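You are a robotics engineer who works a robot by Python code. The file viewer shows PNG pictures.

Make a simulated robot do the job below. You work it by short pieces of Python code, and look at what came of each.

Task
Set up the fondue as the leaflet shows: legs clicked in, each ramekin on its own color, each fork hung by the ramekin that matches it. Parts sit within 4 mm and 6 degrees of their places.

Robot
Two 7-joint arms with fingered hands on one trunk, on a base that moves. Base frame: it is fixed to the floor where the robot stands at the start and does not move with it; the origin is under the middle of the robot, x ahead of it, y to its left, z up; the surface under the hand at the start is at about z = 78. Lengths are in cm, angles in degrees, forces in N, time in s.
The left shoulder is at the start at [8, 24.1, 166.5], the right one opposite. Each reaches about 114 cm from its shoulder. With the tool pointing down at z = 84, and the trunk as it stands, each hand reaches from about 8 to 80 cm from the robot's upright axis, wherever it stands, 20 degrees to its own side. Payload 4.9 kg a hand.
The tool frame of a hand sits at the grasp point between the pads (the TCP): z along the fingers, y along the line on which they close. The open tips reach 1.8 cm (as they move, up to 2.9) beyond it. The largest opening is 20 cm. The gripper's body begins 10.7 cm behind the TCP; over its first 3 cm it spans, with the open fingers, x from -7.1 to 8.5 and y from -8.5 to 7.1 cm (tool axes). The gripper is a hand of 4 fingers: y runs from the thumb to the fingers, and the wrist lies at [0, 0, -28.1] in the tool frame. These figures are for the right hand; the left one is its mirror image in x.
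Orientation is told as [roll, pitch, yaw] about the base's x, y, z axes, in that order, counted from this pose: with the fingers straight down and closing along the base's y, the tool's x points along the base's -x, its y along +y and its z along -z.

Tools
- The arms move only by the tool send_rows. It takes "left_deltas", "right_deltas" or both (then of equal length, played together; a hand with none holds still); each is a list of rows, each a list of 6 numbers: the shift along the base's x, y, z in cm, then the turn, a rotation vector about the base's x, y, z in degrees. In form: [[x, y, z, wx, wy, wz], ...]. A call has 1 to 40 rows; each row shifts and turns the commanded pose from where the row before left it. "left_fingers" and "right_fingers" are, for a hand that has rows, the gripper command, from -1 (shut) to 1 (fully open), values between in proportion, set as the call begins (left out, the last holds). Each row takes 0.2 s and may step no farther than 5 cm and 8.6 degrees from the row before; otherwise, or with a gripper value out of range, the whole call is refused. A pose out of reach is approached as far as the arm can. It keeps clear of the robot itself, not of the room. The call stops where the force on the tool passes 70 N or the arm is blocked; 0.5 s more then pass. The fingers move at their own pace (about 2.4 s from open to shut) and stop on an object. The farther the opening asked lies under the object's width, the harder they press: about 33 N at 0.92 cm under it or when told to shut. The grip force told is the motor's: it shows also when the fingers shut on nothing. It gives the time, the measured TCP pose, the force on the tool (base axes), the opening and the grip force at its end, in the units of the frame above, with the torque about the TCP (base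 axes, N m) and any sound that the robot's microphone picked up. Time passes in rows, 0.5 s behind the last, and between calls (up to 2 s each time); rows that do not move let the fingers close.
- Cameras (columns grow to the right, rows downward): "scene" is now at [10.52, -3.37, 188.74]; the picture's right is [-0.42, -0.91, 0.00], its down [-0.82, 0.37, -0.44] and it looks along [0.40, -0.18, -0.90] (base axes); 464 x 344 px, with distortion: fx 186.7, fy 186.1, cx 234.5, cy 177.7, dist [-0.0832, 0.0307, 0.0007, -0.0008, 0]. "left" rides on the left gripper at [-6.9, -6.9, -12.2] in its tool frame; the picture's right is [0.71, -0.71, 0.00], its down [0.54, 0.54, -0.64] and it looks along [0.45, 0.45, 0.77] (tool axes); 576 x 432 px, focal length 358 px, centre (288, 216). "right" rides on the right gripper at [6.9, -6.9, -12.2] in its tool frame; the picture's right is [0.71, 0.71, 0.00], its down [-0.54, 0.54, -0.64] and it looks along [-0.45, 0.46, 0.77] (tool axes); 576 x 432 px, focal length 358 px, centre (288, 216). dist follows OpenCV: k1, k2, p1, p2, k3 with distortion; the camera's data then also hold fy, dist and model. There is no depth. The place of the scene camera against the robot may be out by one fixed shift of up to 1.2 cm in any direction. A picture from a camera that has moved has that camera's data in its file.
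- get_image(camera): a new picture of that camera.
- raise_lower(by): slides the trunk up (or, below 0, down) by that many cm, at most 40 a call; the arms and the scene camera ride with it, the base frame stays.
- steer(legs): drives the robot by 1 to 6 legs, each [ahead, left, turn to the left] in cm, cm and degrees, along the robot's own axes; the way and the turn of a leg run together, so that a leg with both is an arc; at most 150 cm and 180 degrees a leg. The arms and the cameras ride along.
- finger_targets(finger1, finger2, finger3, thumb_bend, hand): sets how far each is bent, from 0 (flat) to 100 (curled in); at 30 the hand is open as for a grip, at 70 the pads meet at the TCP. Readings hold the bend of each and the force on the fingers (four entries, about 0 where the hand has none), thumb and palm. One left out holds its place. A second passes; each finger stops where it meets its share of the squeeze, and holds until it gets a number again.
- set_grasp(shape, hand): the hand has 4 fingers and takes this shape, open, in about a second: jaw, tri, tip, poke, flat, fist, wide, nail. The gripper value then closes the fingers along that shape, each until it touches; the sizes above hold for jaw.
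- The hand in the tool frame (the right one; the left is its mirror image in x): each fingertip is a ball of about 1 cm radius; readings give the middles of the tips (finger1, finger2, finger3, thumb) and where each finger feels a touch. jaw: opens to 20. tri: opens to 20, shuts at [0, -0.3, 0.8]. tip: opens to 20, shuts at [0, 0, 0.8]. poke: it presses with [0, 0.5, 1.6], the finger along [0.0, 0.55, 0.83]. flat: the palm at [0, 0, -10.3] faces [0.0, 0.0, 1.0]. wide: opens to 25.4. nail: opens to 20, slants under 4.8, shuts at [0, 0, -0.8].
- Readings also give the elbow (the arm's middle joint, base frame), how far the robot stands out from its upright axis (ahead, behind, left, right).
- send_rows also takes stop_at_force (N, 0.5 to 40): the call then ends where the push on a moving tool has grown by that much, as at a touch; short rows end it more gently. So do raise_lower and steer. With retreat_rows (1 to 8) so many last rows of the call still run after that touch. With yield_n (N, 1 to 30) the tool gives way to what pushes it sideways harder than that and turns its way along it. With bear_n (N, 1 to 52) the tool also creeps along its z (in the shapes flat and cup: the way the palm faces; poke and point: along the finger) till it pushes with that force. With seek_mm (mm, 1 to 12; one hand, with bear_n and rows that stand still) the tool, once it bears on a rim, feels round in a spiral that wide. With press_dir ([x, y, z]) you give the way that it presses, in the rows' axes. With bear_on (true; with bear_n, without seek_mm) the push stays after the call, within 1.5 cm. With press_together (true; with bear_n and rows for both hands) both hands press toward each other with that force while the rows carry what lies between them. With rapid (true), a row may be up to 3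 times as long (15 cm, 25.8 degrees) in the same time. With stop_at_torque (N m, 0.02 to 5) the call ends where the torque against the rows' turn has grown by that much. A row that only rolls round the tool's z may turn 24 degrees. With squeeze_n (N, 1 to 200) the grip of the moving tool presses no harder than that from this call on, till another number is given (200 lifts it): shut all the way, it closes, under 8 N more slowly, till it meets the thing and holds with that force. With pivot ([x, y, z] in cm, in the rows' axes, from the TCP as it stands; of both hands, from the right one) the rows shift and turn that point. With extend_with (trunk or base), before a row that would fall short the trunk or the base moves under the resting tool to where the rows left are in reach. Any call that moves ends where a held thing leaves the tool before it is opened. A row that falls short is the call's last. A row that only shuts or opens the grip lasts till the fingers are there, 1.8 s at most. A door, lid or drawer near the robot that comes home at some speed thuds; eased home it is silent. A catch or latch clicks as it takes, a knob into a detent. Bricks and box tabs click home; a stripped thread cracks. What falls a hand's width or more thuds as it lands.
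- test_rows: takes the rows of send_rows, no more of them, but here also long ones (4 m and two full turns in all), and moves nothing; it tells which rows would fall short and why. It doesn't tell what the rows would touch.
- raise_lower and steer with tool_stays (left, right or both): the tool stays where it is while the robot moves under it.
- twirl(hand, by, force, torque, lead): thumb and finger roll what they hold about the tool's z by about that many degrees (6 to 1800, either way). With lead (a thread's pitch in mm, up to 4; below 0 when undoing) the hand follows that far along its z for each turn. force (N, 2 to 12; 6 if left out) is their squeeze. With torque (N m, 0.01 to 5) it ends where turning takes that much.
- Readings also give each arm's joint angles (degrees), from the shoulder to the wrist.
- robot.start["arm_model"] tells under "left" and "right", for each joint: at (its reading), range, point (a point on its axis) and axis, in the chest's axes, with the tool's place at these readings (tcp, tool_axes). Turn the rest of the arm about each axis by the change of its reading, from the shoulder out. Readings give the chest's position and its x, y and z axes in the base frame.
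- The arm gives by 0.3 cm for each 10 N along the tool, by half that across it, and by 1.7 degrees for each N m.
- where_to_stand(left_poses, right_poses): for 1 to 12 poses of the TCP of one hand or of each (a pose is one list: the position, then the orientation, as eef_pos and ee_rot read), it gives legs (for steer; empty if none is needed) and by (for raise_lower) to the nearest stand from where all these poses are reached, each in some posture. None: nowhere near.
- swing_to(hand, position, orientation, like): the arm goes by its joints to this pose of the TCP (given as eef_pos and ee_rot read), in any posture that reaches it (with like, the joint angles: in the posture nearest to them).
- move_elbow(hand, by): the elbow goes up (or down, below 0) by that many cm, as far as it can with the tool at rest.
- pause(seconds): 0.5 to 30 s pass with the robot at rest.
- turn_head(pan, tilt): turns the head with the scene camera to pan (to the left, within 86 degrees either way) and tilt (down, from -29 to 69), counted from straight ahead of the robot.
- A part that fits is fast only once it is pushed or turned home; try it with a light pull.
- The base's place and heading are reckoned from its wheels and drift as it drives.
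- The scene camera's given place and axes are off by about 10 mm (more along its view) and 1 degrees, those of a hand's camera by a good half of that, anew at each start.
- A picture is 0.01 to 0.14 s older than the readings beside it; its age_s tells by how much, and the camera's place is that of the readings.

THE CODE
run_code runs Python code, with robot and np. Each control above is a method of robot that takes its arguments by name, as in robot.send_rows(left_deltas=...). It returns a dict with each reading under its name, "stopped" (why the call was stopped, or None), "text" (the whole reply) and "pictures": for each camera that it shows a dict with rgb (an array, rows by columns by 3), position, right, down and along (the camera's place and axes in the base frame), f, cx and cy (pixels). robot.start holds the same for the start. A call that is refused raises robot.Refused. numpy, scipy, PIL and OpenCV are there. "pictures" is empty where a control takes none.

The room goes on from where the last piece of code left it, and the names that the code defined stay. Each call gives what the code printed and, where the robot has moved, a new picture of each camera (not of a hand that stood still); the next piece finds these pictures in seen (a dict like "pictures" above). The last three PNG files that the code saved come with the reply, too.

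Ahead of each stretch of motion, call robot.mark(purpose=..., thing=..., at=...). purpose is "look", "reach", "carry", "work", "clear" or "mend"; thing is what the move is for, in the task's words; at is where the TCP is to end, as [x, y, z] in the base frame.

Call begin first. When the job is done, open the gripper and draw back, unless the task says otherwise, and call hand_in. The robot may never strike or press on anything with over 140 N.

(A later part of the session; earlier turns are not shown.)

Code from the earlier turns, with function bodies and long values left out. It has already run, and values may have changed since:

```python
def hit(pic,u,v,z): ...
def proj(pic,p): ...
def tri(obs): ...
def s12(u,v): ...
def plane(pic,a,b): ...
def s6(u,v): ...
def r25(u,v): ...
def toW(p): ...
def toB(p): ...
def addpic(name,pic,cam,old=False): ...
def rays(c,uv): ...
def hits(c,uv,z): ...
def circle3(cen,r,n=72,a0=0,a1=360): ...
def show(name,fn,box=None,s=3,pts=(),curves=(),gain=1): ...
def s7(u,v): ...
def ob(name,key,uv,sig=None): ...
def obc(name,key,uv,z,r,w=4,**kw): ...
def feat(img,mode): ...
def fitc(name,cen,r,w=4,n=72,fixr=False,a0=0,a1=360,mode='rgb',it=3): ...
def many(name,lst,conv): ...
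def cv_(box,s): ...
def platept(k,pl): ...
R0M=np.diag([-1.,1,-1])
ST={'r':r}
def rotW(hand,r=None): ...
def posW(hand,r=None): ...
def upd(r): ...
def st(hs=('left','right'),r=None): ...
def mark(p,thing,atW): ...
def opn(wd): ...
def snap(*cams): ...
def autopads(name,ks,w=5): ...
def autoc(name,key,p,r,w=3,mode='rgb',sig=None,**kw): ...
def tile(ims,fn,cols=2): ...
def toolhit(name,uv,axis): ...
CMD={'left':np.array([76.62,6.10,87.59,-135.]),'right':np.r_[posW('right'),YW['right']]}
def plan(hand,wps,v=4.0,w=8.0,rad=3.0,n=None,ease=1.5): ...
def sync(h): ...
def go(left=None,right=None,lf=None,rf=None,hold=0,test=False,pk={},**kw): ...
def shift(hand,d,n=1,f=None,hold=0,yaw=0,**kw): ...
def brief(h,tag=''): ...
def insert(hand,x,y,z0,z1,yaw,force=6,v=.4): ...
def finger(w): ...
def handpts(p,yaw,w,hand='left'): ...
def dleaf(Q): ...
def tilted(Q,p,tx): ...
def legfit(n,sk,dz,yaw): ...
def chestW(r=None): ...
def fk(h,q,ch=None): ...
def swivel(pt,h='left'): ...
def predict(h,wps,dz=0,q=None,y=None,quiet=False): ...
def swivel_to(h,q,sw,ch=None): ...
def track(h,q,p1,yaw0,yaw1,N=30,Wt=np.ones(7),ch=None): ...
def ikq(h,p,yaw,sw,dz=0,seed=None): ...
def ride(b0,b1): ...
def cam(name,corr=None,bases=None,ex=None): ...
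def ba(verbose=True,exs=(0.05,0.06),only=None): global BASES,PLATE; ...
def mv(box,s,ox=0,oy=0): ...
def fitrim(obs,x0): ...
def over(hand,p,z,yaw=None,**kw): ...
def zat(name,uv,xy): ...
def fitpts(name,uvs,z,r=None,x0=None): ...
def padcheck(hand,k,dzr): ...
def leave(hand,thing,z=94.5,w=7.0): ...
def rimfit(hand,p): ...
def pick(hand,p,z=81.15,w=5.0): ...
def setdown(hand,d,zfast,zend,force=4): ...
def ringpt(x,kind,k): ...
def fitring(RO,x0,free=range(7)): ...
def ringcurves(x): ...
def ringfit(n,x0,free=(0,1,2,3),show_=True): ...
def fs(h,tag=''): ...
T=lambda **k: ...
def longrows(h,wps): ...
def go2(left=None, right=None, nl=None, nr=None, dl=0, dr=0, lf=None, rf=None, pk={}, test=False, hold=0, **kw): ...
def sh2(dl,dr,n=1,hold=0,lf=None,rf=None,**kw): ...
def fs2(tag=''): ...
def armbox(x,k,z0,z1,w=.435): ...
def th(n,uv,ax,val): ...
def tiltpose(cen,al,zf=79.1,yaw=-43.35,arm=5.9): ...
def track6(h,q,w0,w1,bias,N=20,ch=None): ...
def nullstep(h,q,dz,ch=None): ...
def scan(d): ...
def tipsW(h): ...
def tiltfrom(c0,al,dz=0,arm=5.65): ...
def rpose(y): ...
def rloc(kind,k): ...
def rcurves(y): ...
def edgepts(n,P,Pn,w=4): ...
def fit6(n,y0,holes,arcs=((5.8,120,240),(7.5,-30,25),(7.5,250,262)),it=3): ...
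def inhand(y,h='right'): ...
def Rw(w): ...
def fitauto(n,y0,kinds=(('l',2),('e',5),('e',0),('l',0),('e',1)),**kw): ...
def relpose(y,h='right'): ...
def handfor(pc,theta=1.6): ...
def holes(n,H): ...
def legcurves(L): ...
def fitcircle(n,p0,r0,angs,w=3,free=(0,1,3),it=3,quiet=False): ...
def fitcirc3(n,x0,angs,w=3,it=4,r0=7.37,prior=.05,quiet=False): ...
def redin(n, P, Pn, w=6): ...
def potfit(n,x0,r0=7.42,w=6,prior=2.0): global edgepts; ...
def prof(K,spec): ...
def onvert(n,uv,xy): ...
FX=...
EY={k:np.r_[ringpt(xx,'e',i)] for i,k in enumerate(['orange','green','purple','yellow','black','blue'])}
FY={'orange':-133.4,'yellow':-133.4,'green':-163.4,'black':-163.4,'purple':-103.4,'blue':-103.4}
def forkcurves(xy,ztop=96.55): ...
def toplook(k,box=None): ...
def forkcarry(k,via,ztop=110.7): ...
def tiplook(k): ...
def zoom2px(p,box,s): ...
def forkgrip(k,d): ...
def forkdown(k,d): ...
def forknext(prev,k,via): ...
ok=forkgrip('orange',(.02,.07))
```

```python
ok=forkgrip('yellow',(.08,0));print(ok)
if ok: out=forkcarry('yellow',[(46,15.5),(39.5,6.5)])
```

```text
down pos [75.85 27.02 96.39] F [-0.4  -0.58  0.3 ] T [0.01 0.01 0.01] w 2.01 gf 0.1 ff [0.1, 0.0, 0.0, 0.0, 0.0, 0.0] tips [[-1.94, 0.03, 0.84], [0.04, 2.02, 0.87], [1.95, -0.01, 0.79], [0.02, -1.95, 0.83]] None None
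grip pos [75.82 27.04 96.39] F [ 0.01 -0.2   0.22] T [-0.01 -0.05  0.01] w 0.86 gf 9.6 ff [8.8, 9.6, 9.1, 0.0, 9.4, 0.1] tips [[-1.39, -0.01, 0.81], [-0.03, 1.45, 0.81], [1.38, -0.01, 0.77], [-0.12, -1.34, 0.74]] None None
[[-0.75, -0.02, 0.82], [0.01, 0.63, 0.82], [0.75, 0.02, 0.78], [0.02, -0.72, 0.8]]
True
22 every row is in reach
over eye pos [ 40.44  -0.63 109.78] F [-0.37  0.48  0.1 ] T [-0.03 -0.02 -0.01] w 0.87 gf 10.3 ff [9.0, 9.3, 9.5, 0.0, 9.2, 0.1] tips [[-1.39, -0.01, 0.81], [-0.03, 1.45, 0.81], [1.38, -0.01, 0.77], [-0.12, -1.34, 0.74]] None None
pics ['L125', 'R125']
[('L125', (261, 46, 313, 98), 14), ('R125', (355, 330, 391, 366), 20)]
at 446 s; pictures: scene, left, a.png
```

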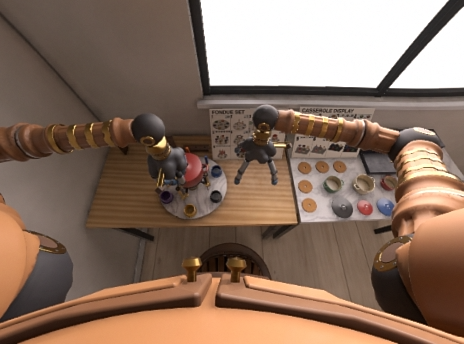

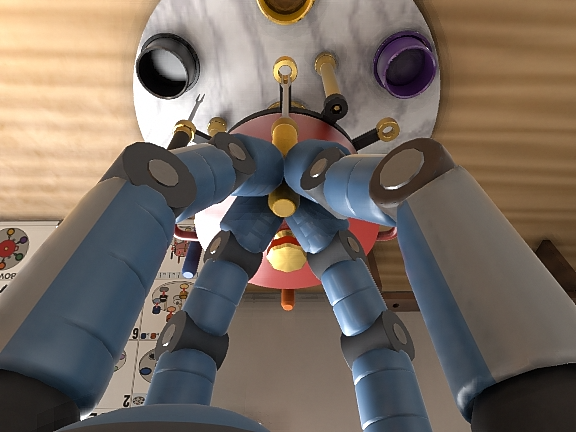

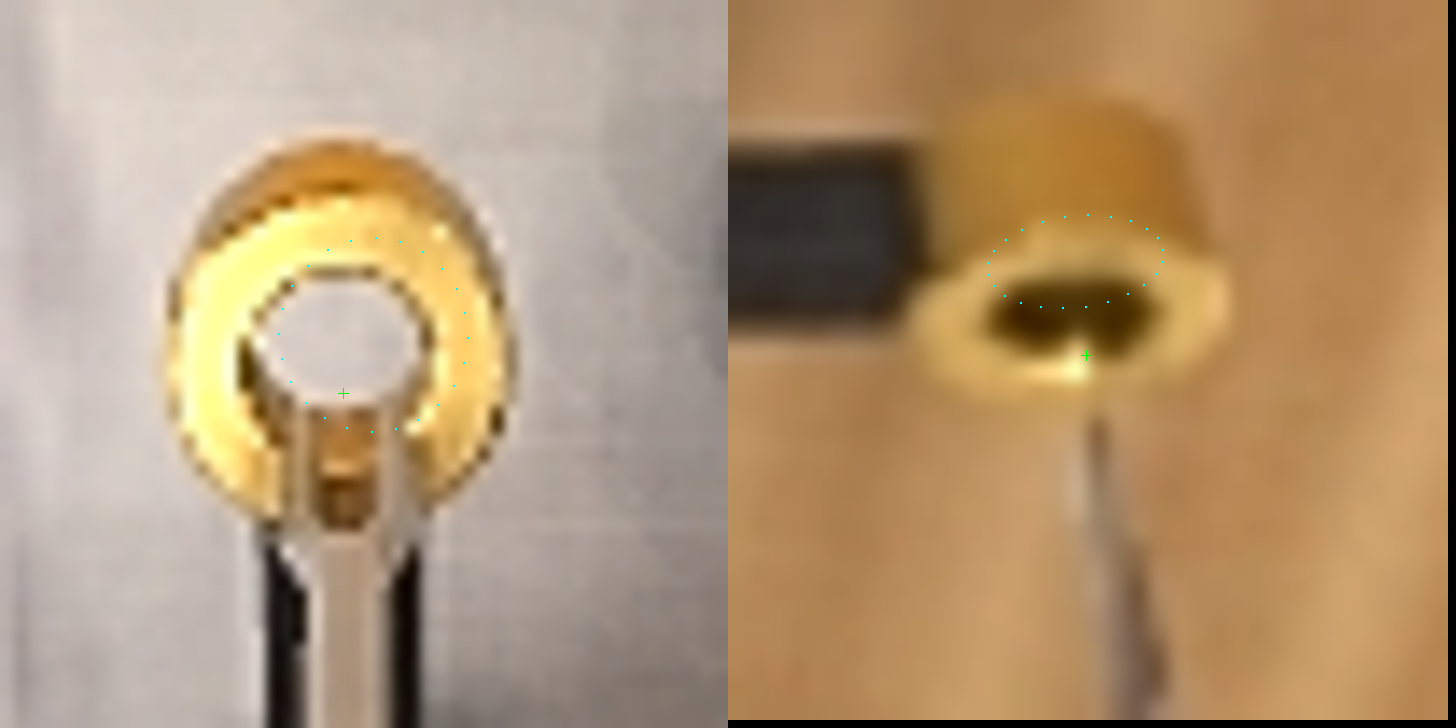

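```python
r=forkdown('yellow',(0,-.02))
```

```text
low pos [ 40.41  -0.41 100.41] F [-0.11 -0.99  0.  ] T [-0.01 -0.01  0.01] w 0.86 gf 9.8 ff [8.6, 8.7, 9.6, 0.0, 8.9, 0.1] tips [[-1.39, -0.01, 0.81], [-0.03, 1.45, 0.81], [1.38, -0.01, 0.77], [-0.12, -1.34, 0.74]] None None
seat pos [40.48 -0.46 99.49] F [0.26 0.72 0.  ] T [ 0.01 -0.01 -0.01] w 0.86 gf 10.1 ff [8.7, 8.7, 9.8, 0.0, 9.1, 0.0] tips [[-1.39, -0.01, 0.81], [-0.03, 1.45, 0.81], [1.38, -0.01, 0.77], [-0.12, -1.34, 0.74]] stopped in row 8 (left hand): the force on the tool changed by as much as was asked; the commanded pose now lies on the row's line, as far along as the tool got None
pics ['L126', 'R126']
at 453 s; pictures: scene, left, a.png
```

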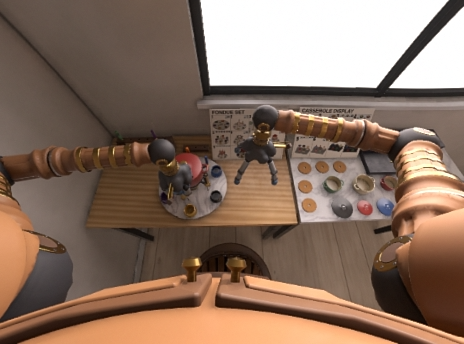

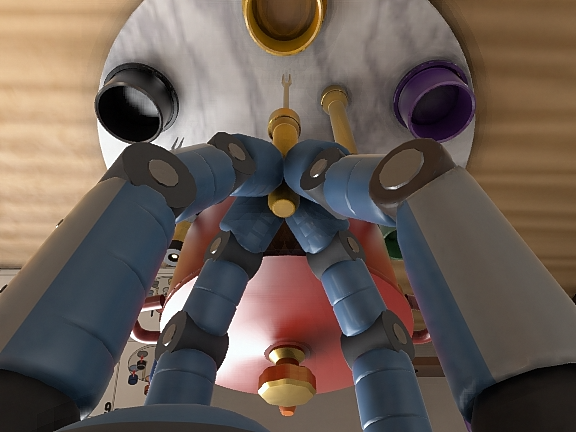

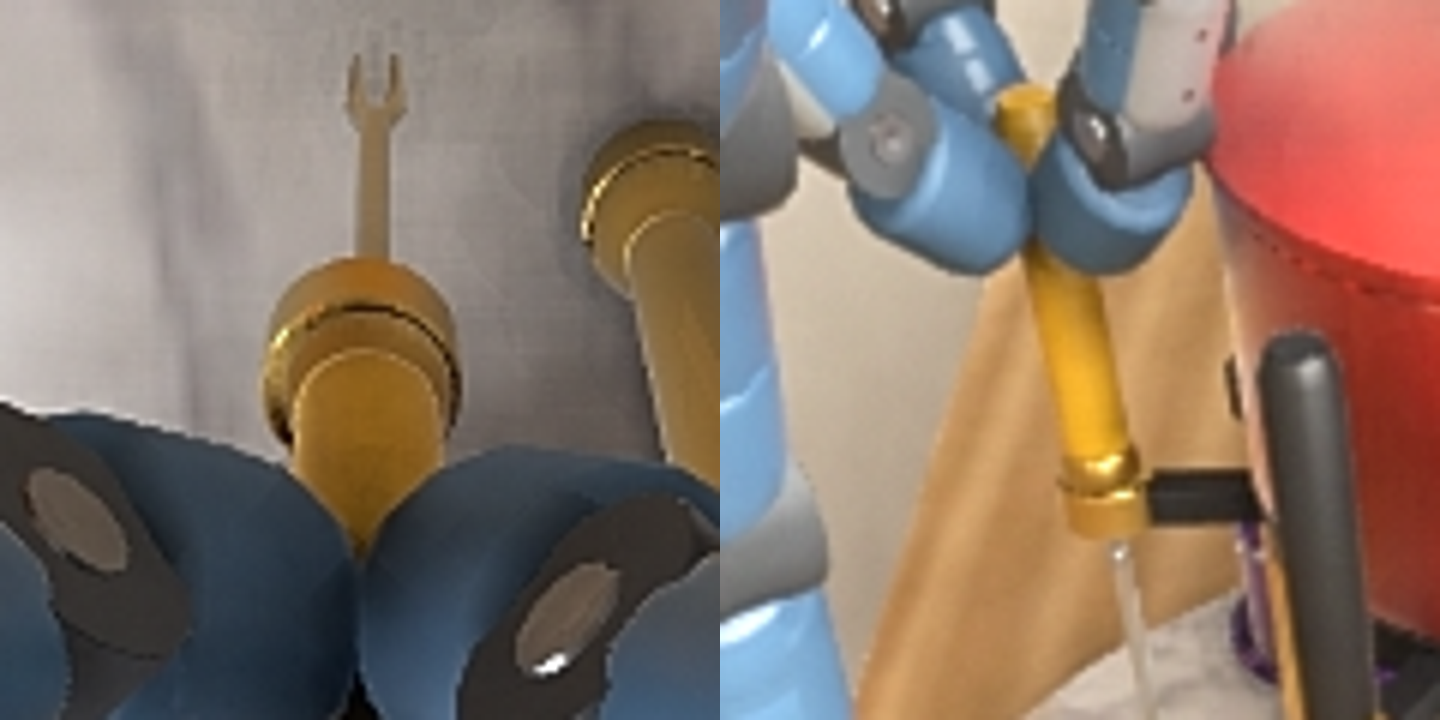

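```python
o=forknext('yellow','green',[]);print(ST['r'].get('left_joints',None) or [ (k,v) for k,v in ST['r'].items() if 'joint' in k])
```

```text
every row is in reach
open pos [40.45 -0.46 99.5 ] F [-0.18 -0.3   0.22] T [-0.02  0.01  0.  ] w 1.87 gf 0.0 ff [0.0, 0.3, 0.1, 0.0, 0.0, 0.0] tips [[-2.01, 0.05, 0.8], [-0.07, 1.93, 0.87], [1.9, -0.02, 0.85], [0.03, -1.97, 0.8]] None None
 t 457.9 [75.57 42.12 99.26] F [ 0.28  0.15 -0.2 ] w 1.92 elbowY 32.8  []
pics ['L127']
box (220, 73, 340, 213) hand [75.57 42.12 99.26] fork (75.42, 42.08) CMD [  75.42   42.08   99.3  -163.4     0.      0.  ]
[('left_joint angles', [49.1, 76.5, -102.7, 40.3, 90.9, -71.3, -81.2]), ('right_joint angles', [45.0, 69.3, -104.7, 119.9, 64.9, -88.1, -56.8]), ("left joints allow a turn about the tool's z of", [90.0, -250.0])]
at 458 s; pictures: scene, left, a.png
```

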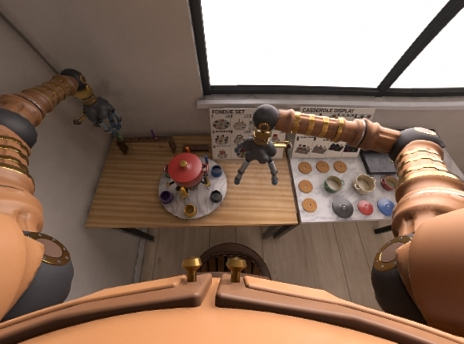

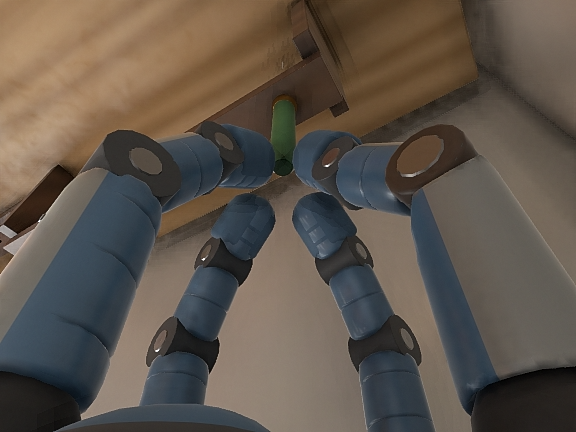

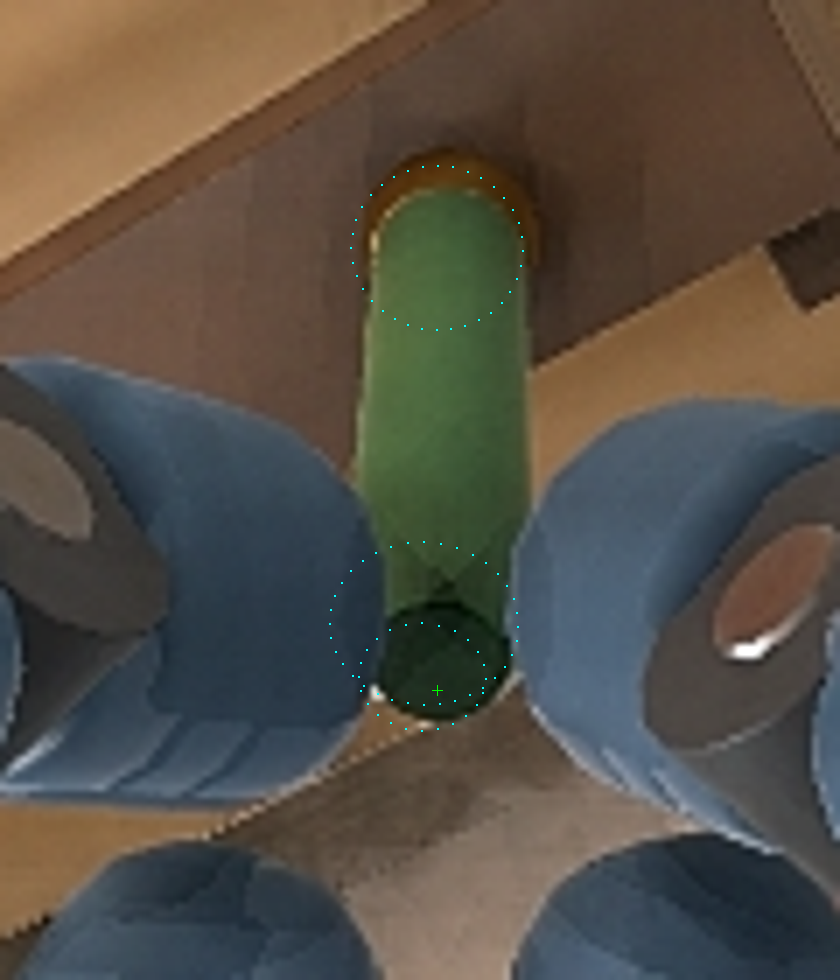

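```python
ok=forkgrip('green',(-.18,.08));print(ok)
if ok: out=forkcarry('green',[(63,21)])
```

```text
down pos [75.39 42.22 96.54] F [0.05 0.5  0.2 ] T [-0.01 -0.02 -0.03] w 1.92 gf 0.0 ff [0.1, 0.0, 0.0, 0.0, 0.0, 0.1] tips [[-2.01, 0.05, 0.8], [0.0, 2.05, 0.82], [2.0, 0.01, 0.84], [0.03, -1.97, 0.8]] None None
grip pos [75.4  42.22 96.52] F [ 0.2  -0.18 -0.07] T [ 0.01 -0.01  0.  ] w 0.92 gf 10.0 ff [8.3, 9.3, 9.2, 0.0, 9.3, 0.0] tips [[-1.39, -0.06, 0.83], [0.04, 1.37, 0.84], [1.37, -0.08, 0.75], [0.03, -1.35, 0.75]] None None
[[-0.74, 0.08, 0.72], [0.1, 0.68, 0.71], [0.65, -0.01, 0.77], [-0.04, -0.61, 0.84]]
True
18 every row is in reach
over eye pos [ 56.48   9.34 110.03] F [0.49 0.23 0.  ] T [-0.01  0.01 -0.01] w 0.91 gf 10.2 ff [8.0, 9.8, 9.4, 0.0, 9.4, 0.0] tips [[-1.39, -0.06, 0.83], [0.04, 1.37, 0.84], [1.37, -0.08, 0.75], [0.03, -1.35, 0.75]] None None
pics ['L128', 'R128']
[('L128', (260, 43, 312, 95), 14), ('R128', (231, 367, 267, 403), 20)]
at 466 s; pictures: scene, left, a.png
```

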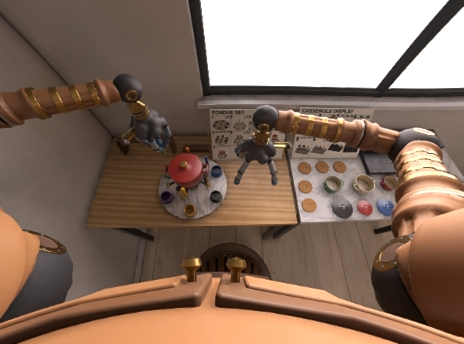

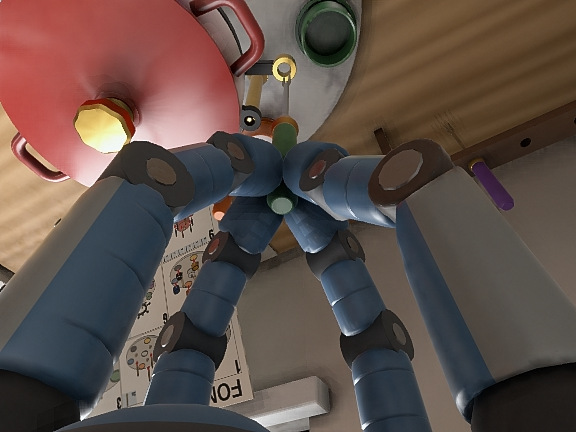

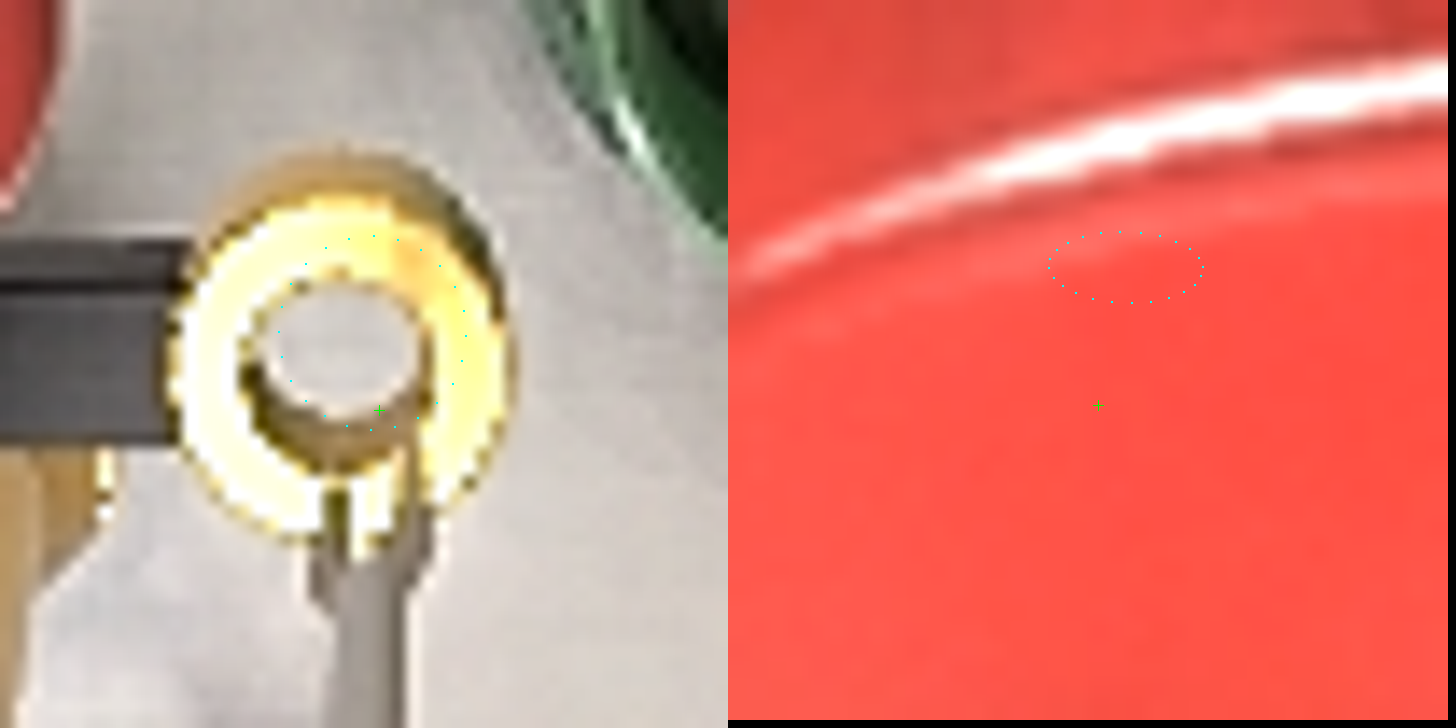

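```python
r=forkdown('green',(-.23,-.08))
```

```text
low pos [ 56.2    9.43 100.69] F [-0.23  0.63 -0.5 ] T [ 0.01  0.01 -0.01] w 0.91 gf 10.5 ff [7.9, 9.8, 9.6, 0.0, 9.3, 0.1] tips [[-1.39, -0.06, 0.83], [0.04, 1.37, 0.84], [1.37, -0.08, 0.75], [0.03, -1.35, 0.75]] None None
seat pos [56.19  9.23 99.73] F [-0.    0.14  0.3 ] T [ 0.02 -0.03  0.03] w 0.93 gf 10.1 ff [8.3, 9.9, 10.3, 0.1, 10.3, 0.0] tips [[-1.39, -0.06, 0.83], [0.04, 1.37, 0.84], [1.37, -0.08, 0.75], [0.03, -1.35, 0.75]] stopped in row 8 (left hand): the force on the tool changed by as much as was asked; the commanded pose now lies on the row's line, as far along as the tool got None
pics ['L129', 'R129']
at 473 s; pictures: scene, left, a.png
```

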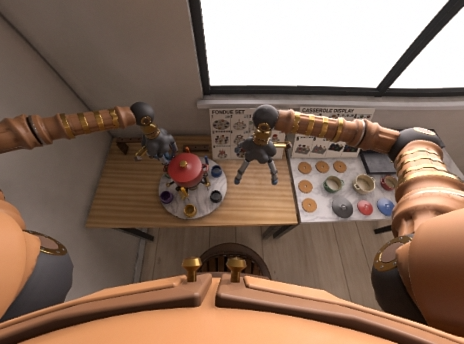

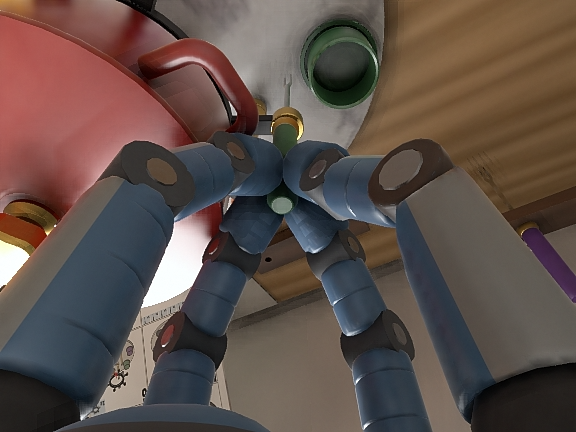

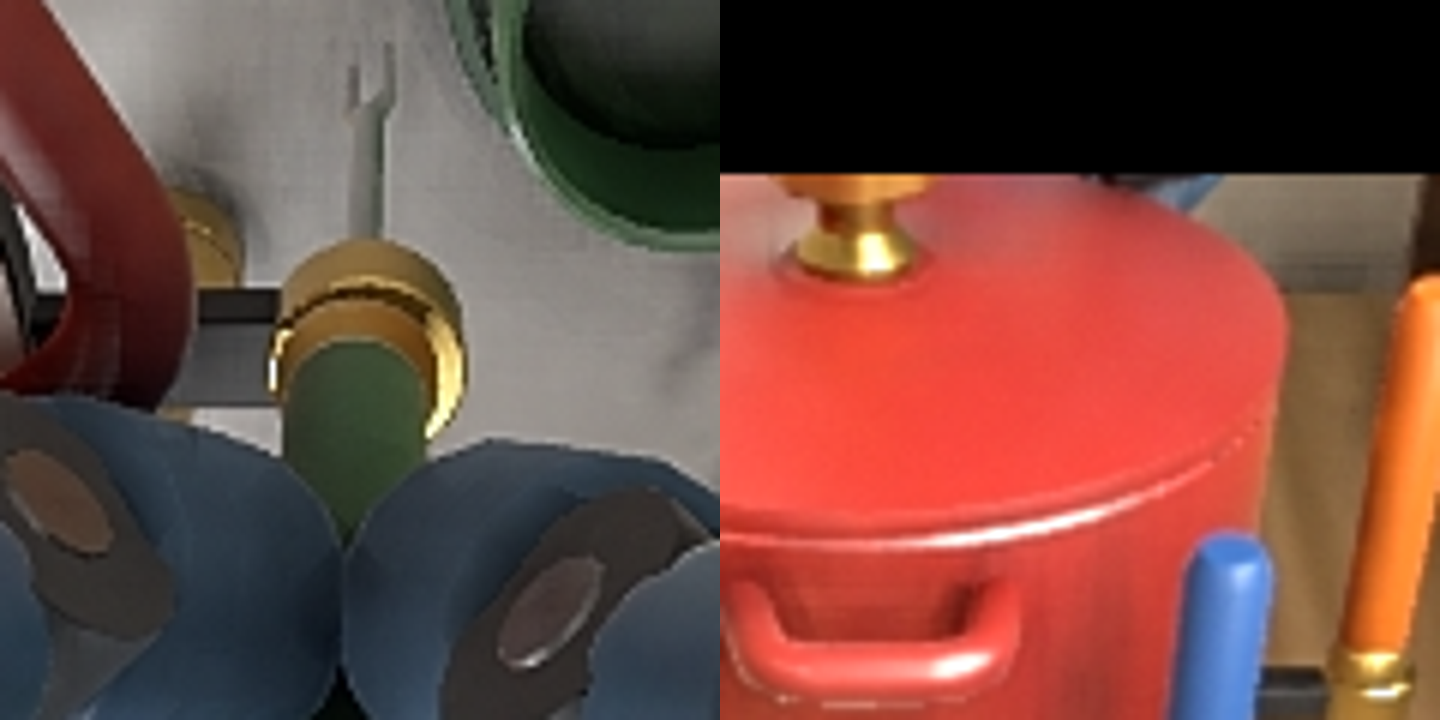

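```python
r=ST['r'];M=rotW('left')@R0M;P=posW('left')
tips=np.array([P+M@np.array(t) for t in r['left_fingertips']]);print(P,CMD['left']);print(tips, r.get('left_touch'))
a=show('L128',None,(170,0,310,140),5,gain=1.3)
b=show('L129',None,(130,30,300,200),4.1,gain=1.5,pts=list(tips))
tile([a,b],'a.png')
```

```text
[56.19  9.23 99.73] [  56.13    9.27   99.73 -163.4     0.      0.  ]
[[54.84  8.89 98.9 ]
 [56.61  7.93 98.89]
 [57.48  9.69 98.98]
 [55.84 10.53 98.98]] [[-0.72, 0.06, 0.78], [-0.02, 0.67, 0.78], [0.5, -0.08, 0.8], [0.02, -0.57, 0.79]]
at 473 s; pictures: a.png
```

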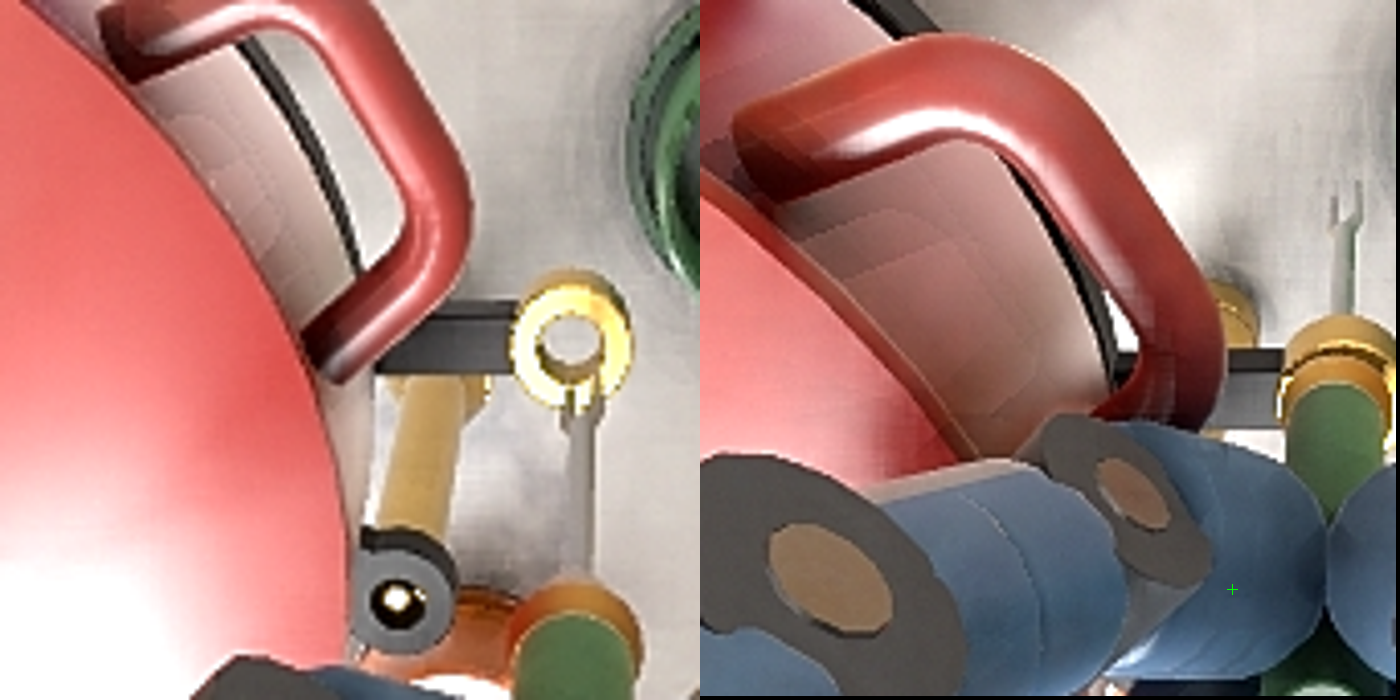

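```python
A=[zoom2px(p,(170,0),5) for p in [(125,45),(200,18),(385,100),(420,160),(437,215),(420,270),(380,312),(325,358)]]
B=[zoom2px(p,(130,30),4.1) for p in [(65,150),(170,112),(260,85),(345,130),(410,215),(460,290),(482,345),(470,400)]]
for z in (96.5,97,97.5,98,98.5):
    print(z);print(hits(cam('L128'),A,z)[:,:2].round(2).tolist());print(hits(cam('L129'),B,z)[:,:2].round(2).tolist())
```

```text
96.5
[[49.21, 6.64], [49.44, 7.67], [51.36, 9.21], [52.18, 9.23], [52.87, 9.06], [53.35, 8.48], [53.55, 7.69], [53.7, 6.66]]
[[49.2, 6.56], [49.43, 7.76], [49.67, 8.72], [50.44, 9.21], [51.47, 9.29], [52.41, 9.3], [53.06, 9.16], [53.55, 8.67]]
97
[[49.19, 6.79], [49.41, 7.79], [51.29, 9.31], [52.1, 9.32], [52.77, 9.16], [53.25, 8.59], [53.44, 7.81], [53.59, 6.8]]
[[49.15, 6.81], [49.38, 7.97], [49.61, 8.9], [50.35, 9.37], [51.35, 9.45], [52.26, 9.46], [52.89, 9.32], [53.37, 8.85]]
97.5
[[49.17, 6.93], [49.38, 7.92], [51.23, 9.4], [52.02, 9.42], [52.68, 9.26], [53.15, 8.7], [53.34, 7.94], [53.48, 6.95]]
[[49.11, 7.06], [49.33, 8.18], [49.55, 9.08], [50.27, 9.53], [51.23, 9.61], [52.11, 9.61], [52.72, 9.48], [53.18, 9.03]]
98
[[49.14, 7.08], [49.35, 8.04], [51.16, 9.5], [51.94, 9.51], [52.59, 9.36], [53.04, 8.81], [53.23, 8.06], [53.37, 7.09]]
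[[49.06, 7.3], [49.28, 8.38], [49.49, 9.25], [50.18, 9.69], [51.12, 9.77], [51.97, 9.77], [52.55, 9.65], [53.0, 9.21]]
98.5
[[49.12, 7.22], [49.33, 8.17], [51.1, 9.59], [51.86, 9.61], [52.49, 9.45], [52.94, 8.92], [53.12, 8.19], [53.26, 7.24]]
[[49.02, 7.55], [49.23, 8.59], [49.43, 9.43], [50.1, 9.85], [51.0, 9.92], [51.82, 9.93], [52.39, 9.81], [52.82, 9.38]]
at 473 s; pictures: none, as the robot has not moved
```

```python
def forknext(prev,k,via,w=2.05,d=(0,0),w2=None):
    c=CMD['left'].copy();f=FX[k]
    Lp=[(c[0]+d[0],c[1]+d[1],106.5,c[3])]+via+[(f[0]-.5,f[1]-.7,103.5,FY[k]),(f[0],f[1],99.3,FY[k])]
    t=robot.test_rows(left_deltas=plan('left',Lp,rad=3))['text'].split('\n')[0];print(t)
    if 'every row' not in t: return None
    mark('clear',prev+' fork',[c[0],c[1],c[2]])
    r=shift('left',[d[0],d[1],0],1,f=opn(w));fs('left','open')
    if max(r['left_finger forces'])>1.5: return None
    mark('reach',k+' fork',[f[0],f[1],96.4])
    r=go(left=Lp,pk=dict(rad=3));brief('left')
    return toplook(k)
o=forknext('green','purple',[],w=1.9,d=(.12,.06))
```

```text
every row is in reach
open pos [56.31  9.34 99.83] F [ 0.02 -0.71  0.1 ] T [ 0.04  0.01 -0.04] w 1.11 gf 0.0 ff [0.4, 0.4, 0.4, 0.0, 0.3, 0.1] tips [[-1.66, 0.01, 0.76], [0.08, 1.61, 0.86], [1.59, 0.06, 0.79], [-0.03, -1.52, 0.83]] None None
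 t 476.3 [75.96 22.01 99.14] F [-0.83 -0.45 -0.9 ] w 1.9 elbowY 32.3  []
pics ['L130']
box (225, 72, 345, 212) hand [75.96 22.01 99.14] fork (75.96, 22.03) CMD [  75.96   22.03   99.3  -103.4     0.      0.  ]
at 476 s; pictures: scene, left, a.png
```

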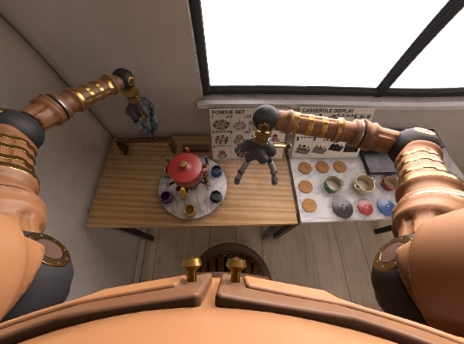

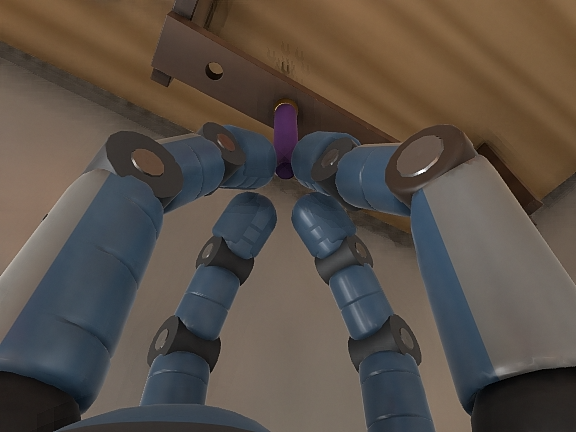

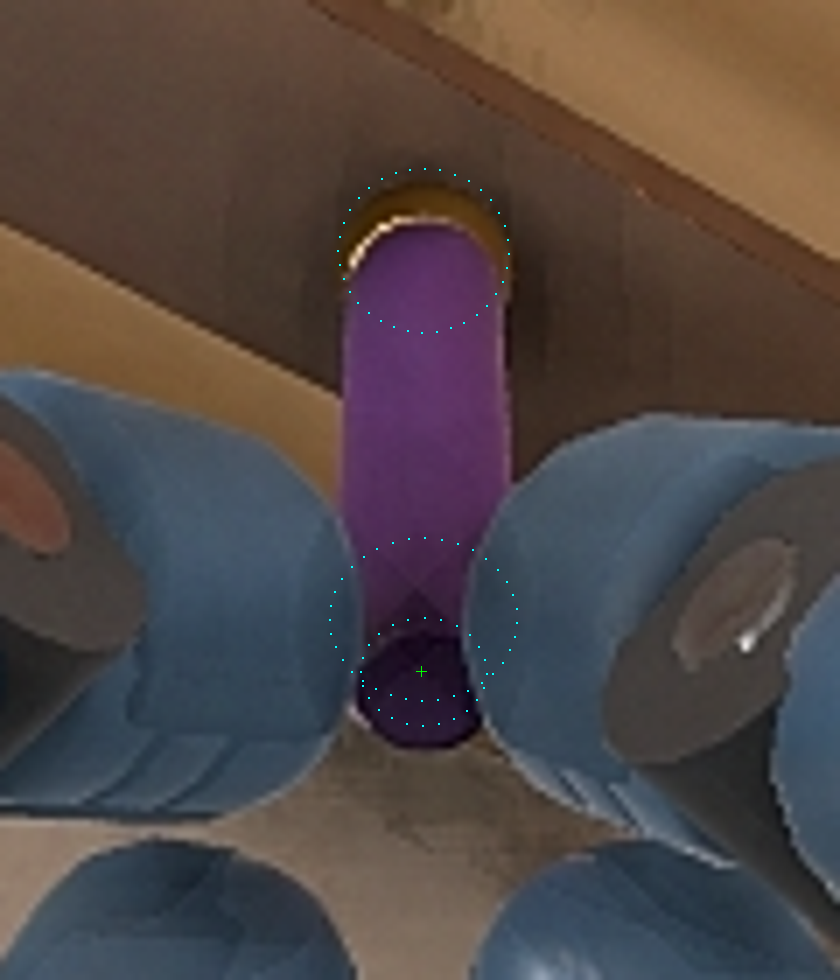

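```python
ns=snap('scene','right')
a=show(ns[0],None,(140,125,240,225),8,gain=1.4,pts=[EY[k]+[0,0,7.6] for k in EY])
b=show(ns[1],None,(150,232,400,432),3.2,gain=1.3).rotate(180)
tile([a,b],'a.png')
```

```text
pics ['S131', 'R131']
at 476 s; pictures: a.png
```

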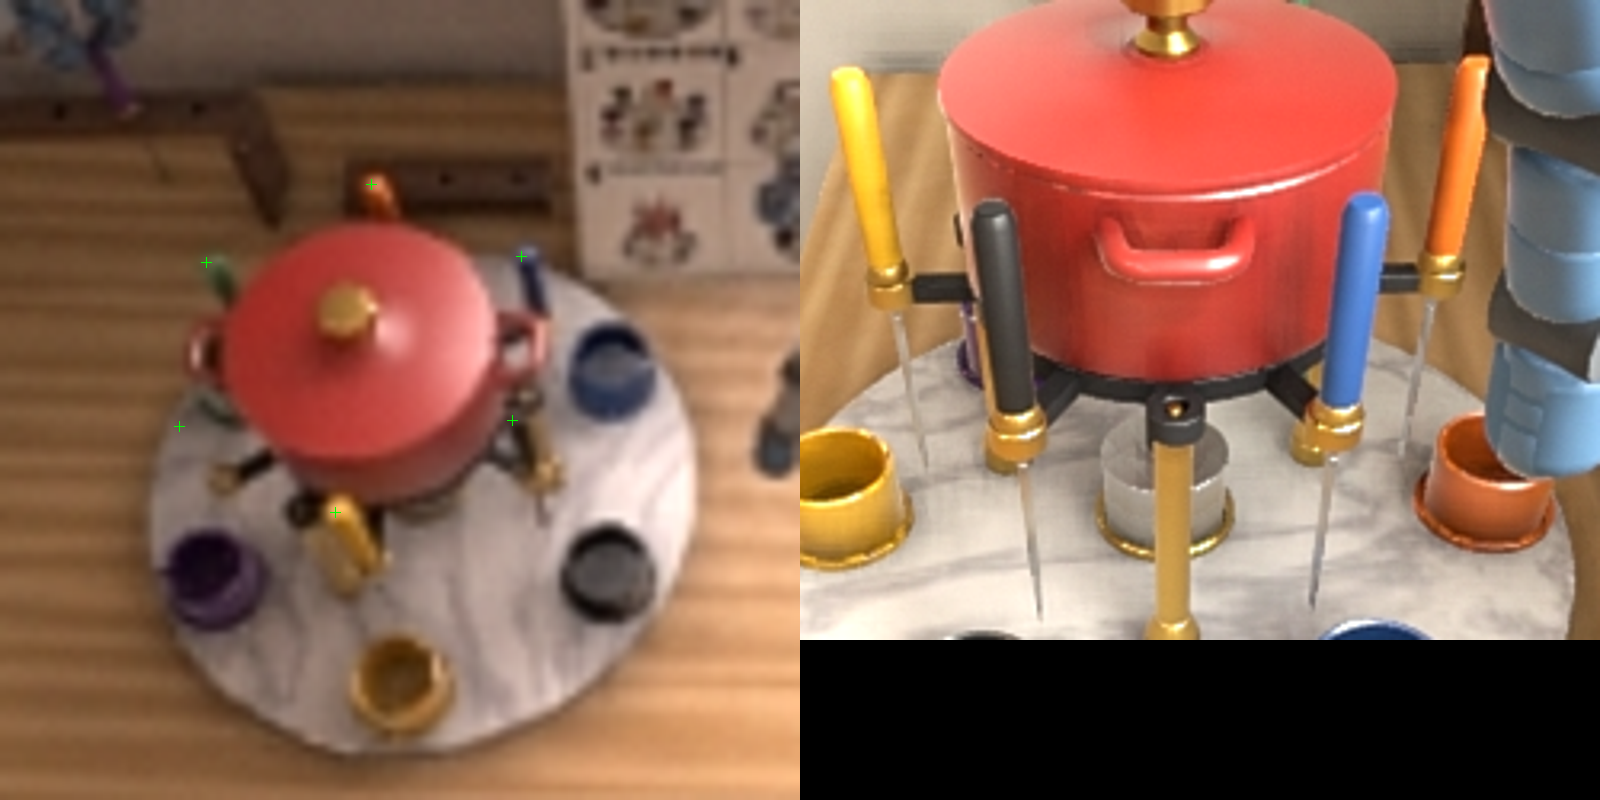

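```python
ok=forkgrip('purple',(-.03,.05));print(ok)
if ok: out=forkcarry('purple',[(52,17),(46.3,13.5)])
```

```text
down pos [76.24 22.03 96.25] F [-0.34 -0.37 -0.2 ] T [ 0.04 -0.01  0.01] w 1.9 gf 0.1 ff [0.1, 0.0, 0.0, 0.0, 0.0, 0.0] tips [[-1.95, 0.06, 0.72], [-0.05, 1.91, 0.83], [1.93, 0.0, 0.77], [-0.04, -1.84, 0.78]] None None
grip pos [76.23 21.89 96.24] F [ 0.07 -0.01  0.41] T [-0.02 -0.02  0.01] w 1.0 gf 9.4 ff [8.3, 8.8, 8.3, 0.1, 8.5, 0.0] tips [[-1.4, -0.15, 0.8], [0.03, 1.44, 0.77], [1.47, -0.14, 0.72], [0.05, -1.44, 0.83]] None None
[[-0.71, -0.12, 0.75], [-0.01, 0.62, 0.82], [0.69, -0.05, 0.7], [-0.08, -0.74, 0.8]]
True
17 every row is in reach
over eye pos [ 45.67   9.24 109.78] F [-0.49 -0.23  0.  ] T [ 0.02 -0.01  0.02] w 1.0 gf 9.6 ff [8.3, 8.6, 8.1, 0.0, 8.4, 0.0] tips [[-1.4, -0.15, 0.8], [0.03, 1.44, 0.77], [1.38, -0.04, 0.77], [0.05, -1.44, 0.83]] None None
pics ['L132', 'R132']
[('L132', (260, 44, 312, 96), 14), ('R132', (308, 365, 344, 401), 20)]
at 482 s; pictures: scene, left, a.png
```

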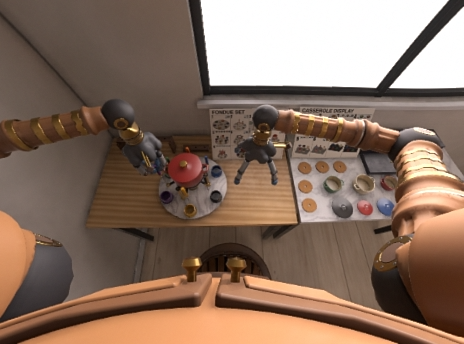

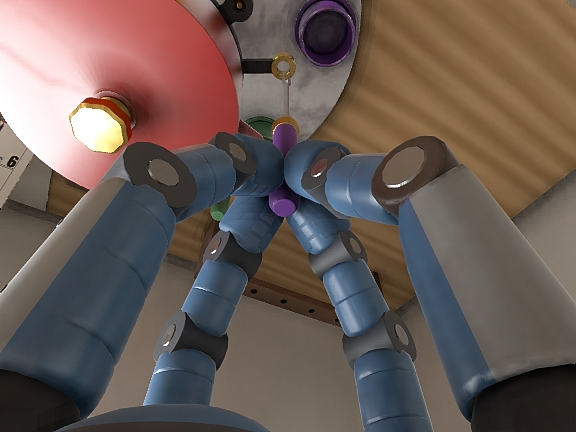

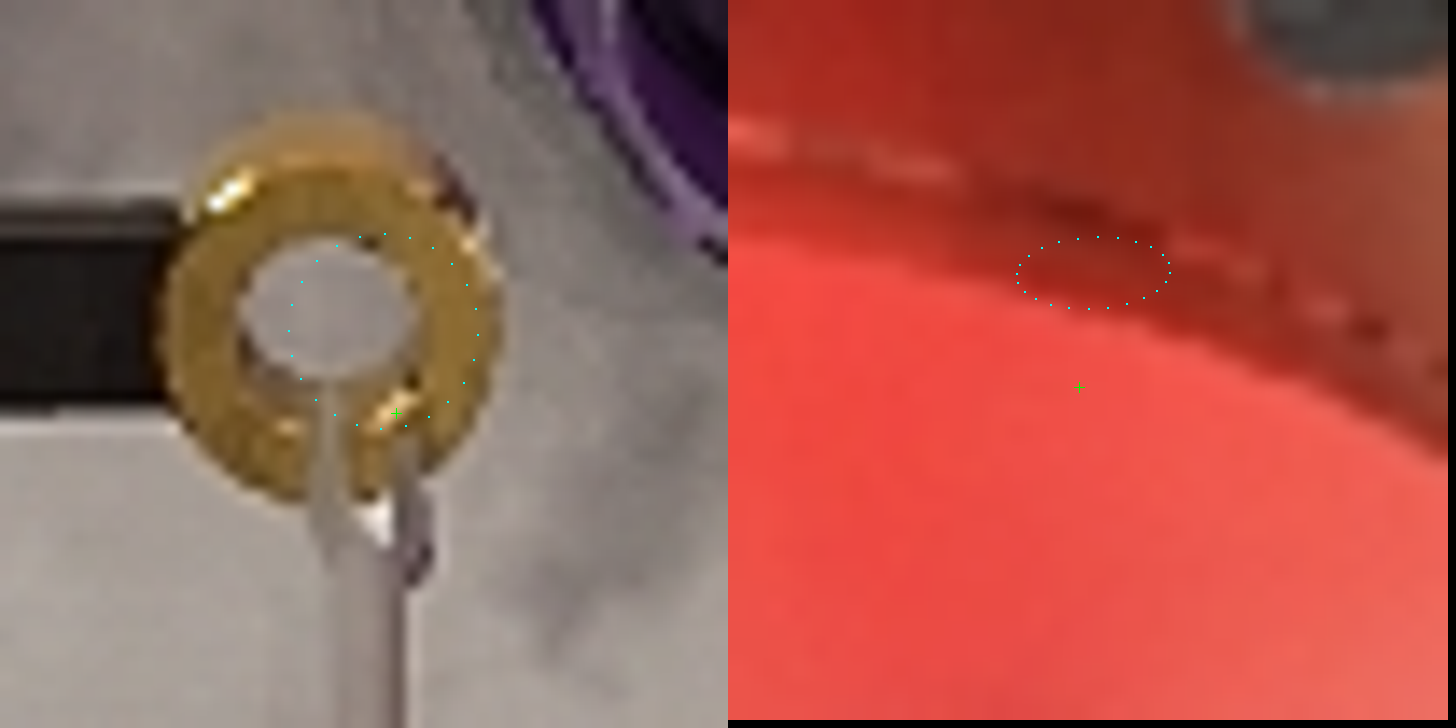

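```python
r=forkdown('purple',(-.08,-.33))
```

```text
low pos [ 45.59   8.79 100.67] F [-0.17  0.7   0.1 ] T [0.03 0.   0.  ] w 1.01 gf 10.4 ff [7.9, 8.4, 8.5, 0.0, 9.5, 0.1] tips [[-1.4, -0.15, 0.8], [0.03, 1.44, 0.77], [1.38, -0.04, 0.77], [0.02, -1.41, 0.69]] None None
seat pos [45.58  8.76 99.58] F [-0.1   0.92 -0.9 ] T [ 0.02 -0.01 -0.02] w 1.01 gf 10.6 ff [8.3, 9.2, 8.3, 0.1, 9.6, 0.0] tips [[-1.4, -0.15, 0.8], [0.03, 1.44, 0.77], [1.38, -0.04, 0.77], [0.02, -1.41, 0.69]] stopped in row 8 (left hand): the force on the tool changed by as much as was asked; the commanded pose now lies on the row's line, as far along as the tool got None
pics ['L133', 'R133']
at 489 s; pictures: scene, left, a.png
```

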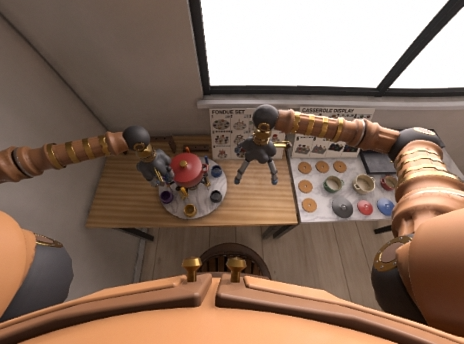

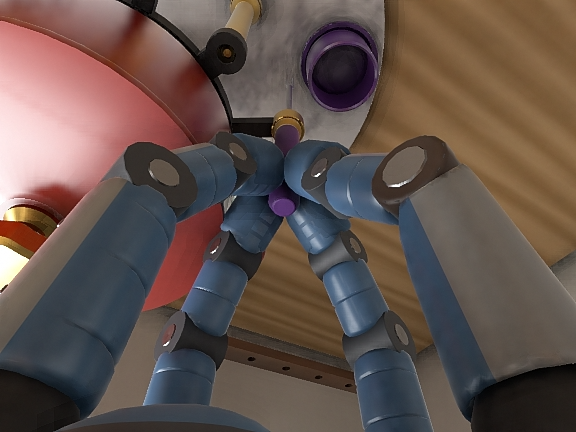

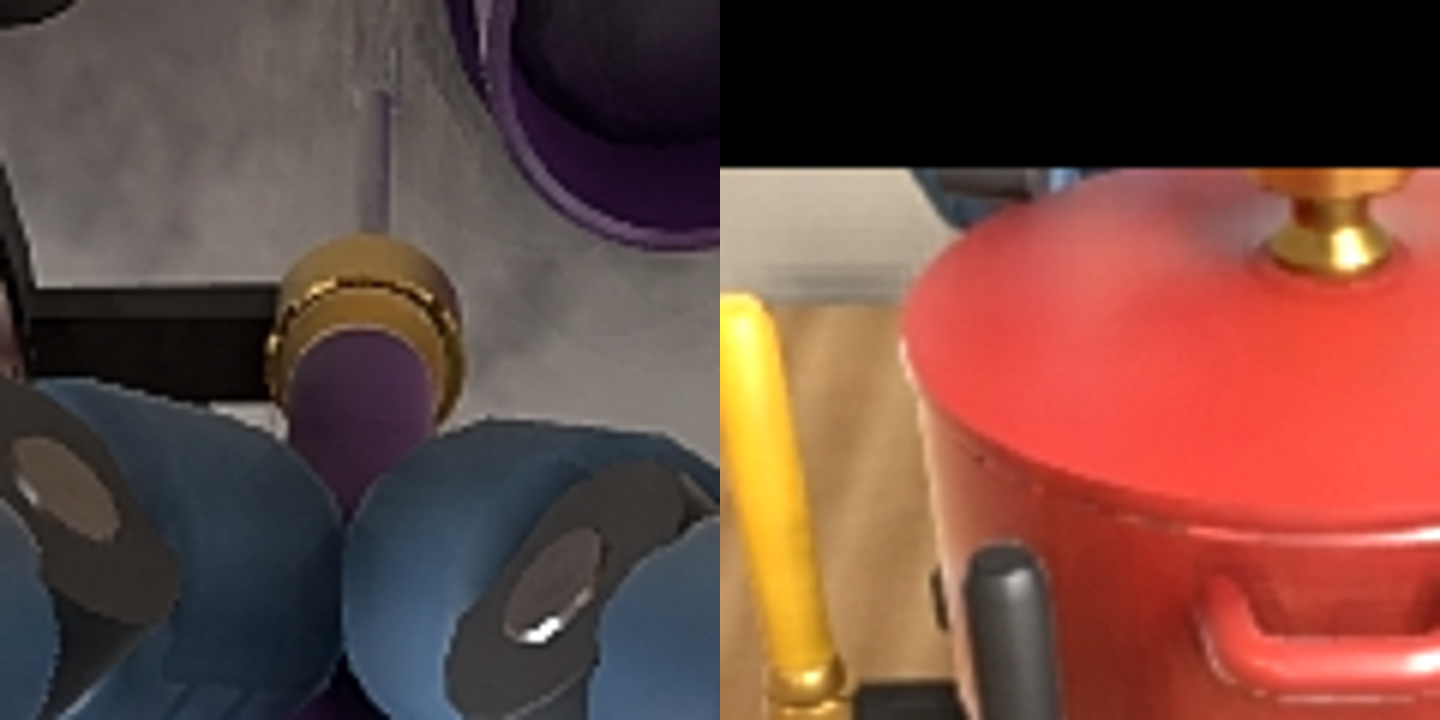

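```python
c=CMD['left'].copy()
L1=[(c[0],c[1],105.5,c[3]),(c[0]-2.5,c[1]+1,108.5,-107)]
L2=[(30,13,113,-150)]
go(left=L1+L2,test=True,pk=dict(rad=2))
mark('clear','purple fork',[30,13,113])
r=shift('left',[0,0,0],1,f=opn(2.05));fs('left','open')
if max(r['left_finger forces'])<.5:
    r=go(left=L1,pk=dict(rad=2));brief('left')
    r=go(left=L2,lf=1);brief('left')
```

```text
10 left hand would fall short: row 8, 9, 10 (row 8: joint 4 at its end (1 is at the shoulder); short by 1.6 cm and 5.0 degrees; the last pose is in reach with the trunk moved by 10.0 cm; with extend_with the robot looks for a place from which the rows are in reach)
open pos [45.56  8.76 99.62] F [-0.72  1.11  0.88] T [-0.05 -0.09  0.05] w 2.02 gf 0.0 ff [0.1, 3.4, 0.1, 0.0, 0.1, 0.1] tips [[-1.85, -0.12, 0.76], [0.04, 1.85, 0.77], [1.91, -0.1, 0.74], [-0.03, -1.83, 0.74]] None None
at 491 s; pictures: scene, left
```

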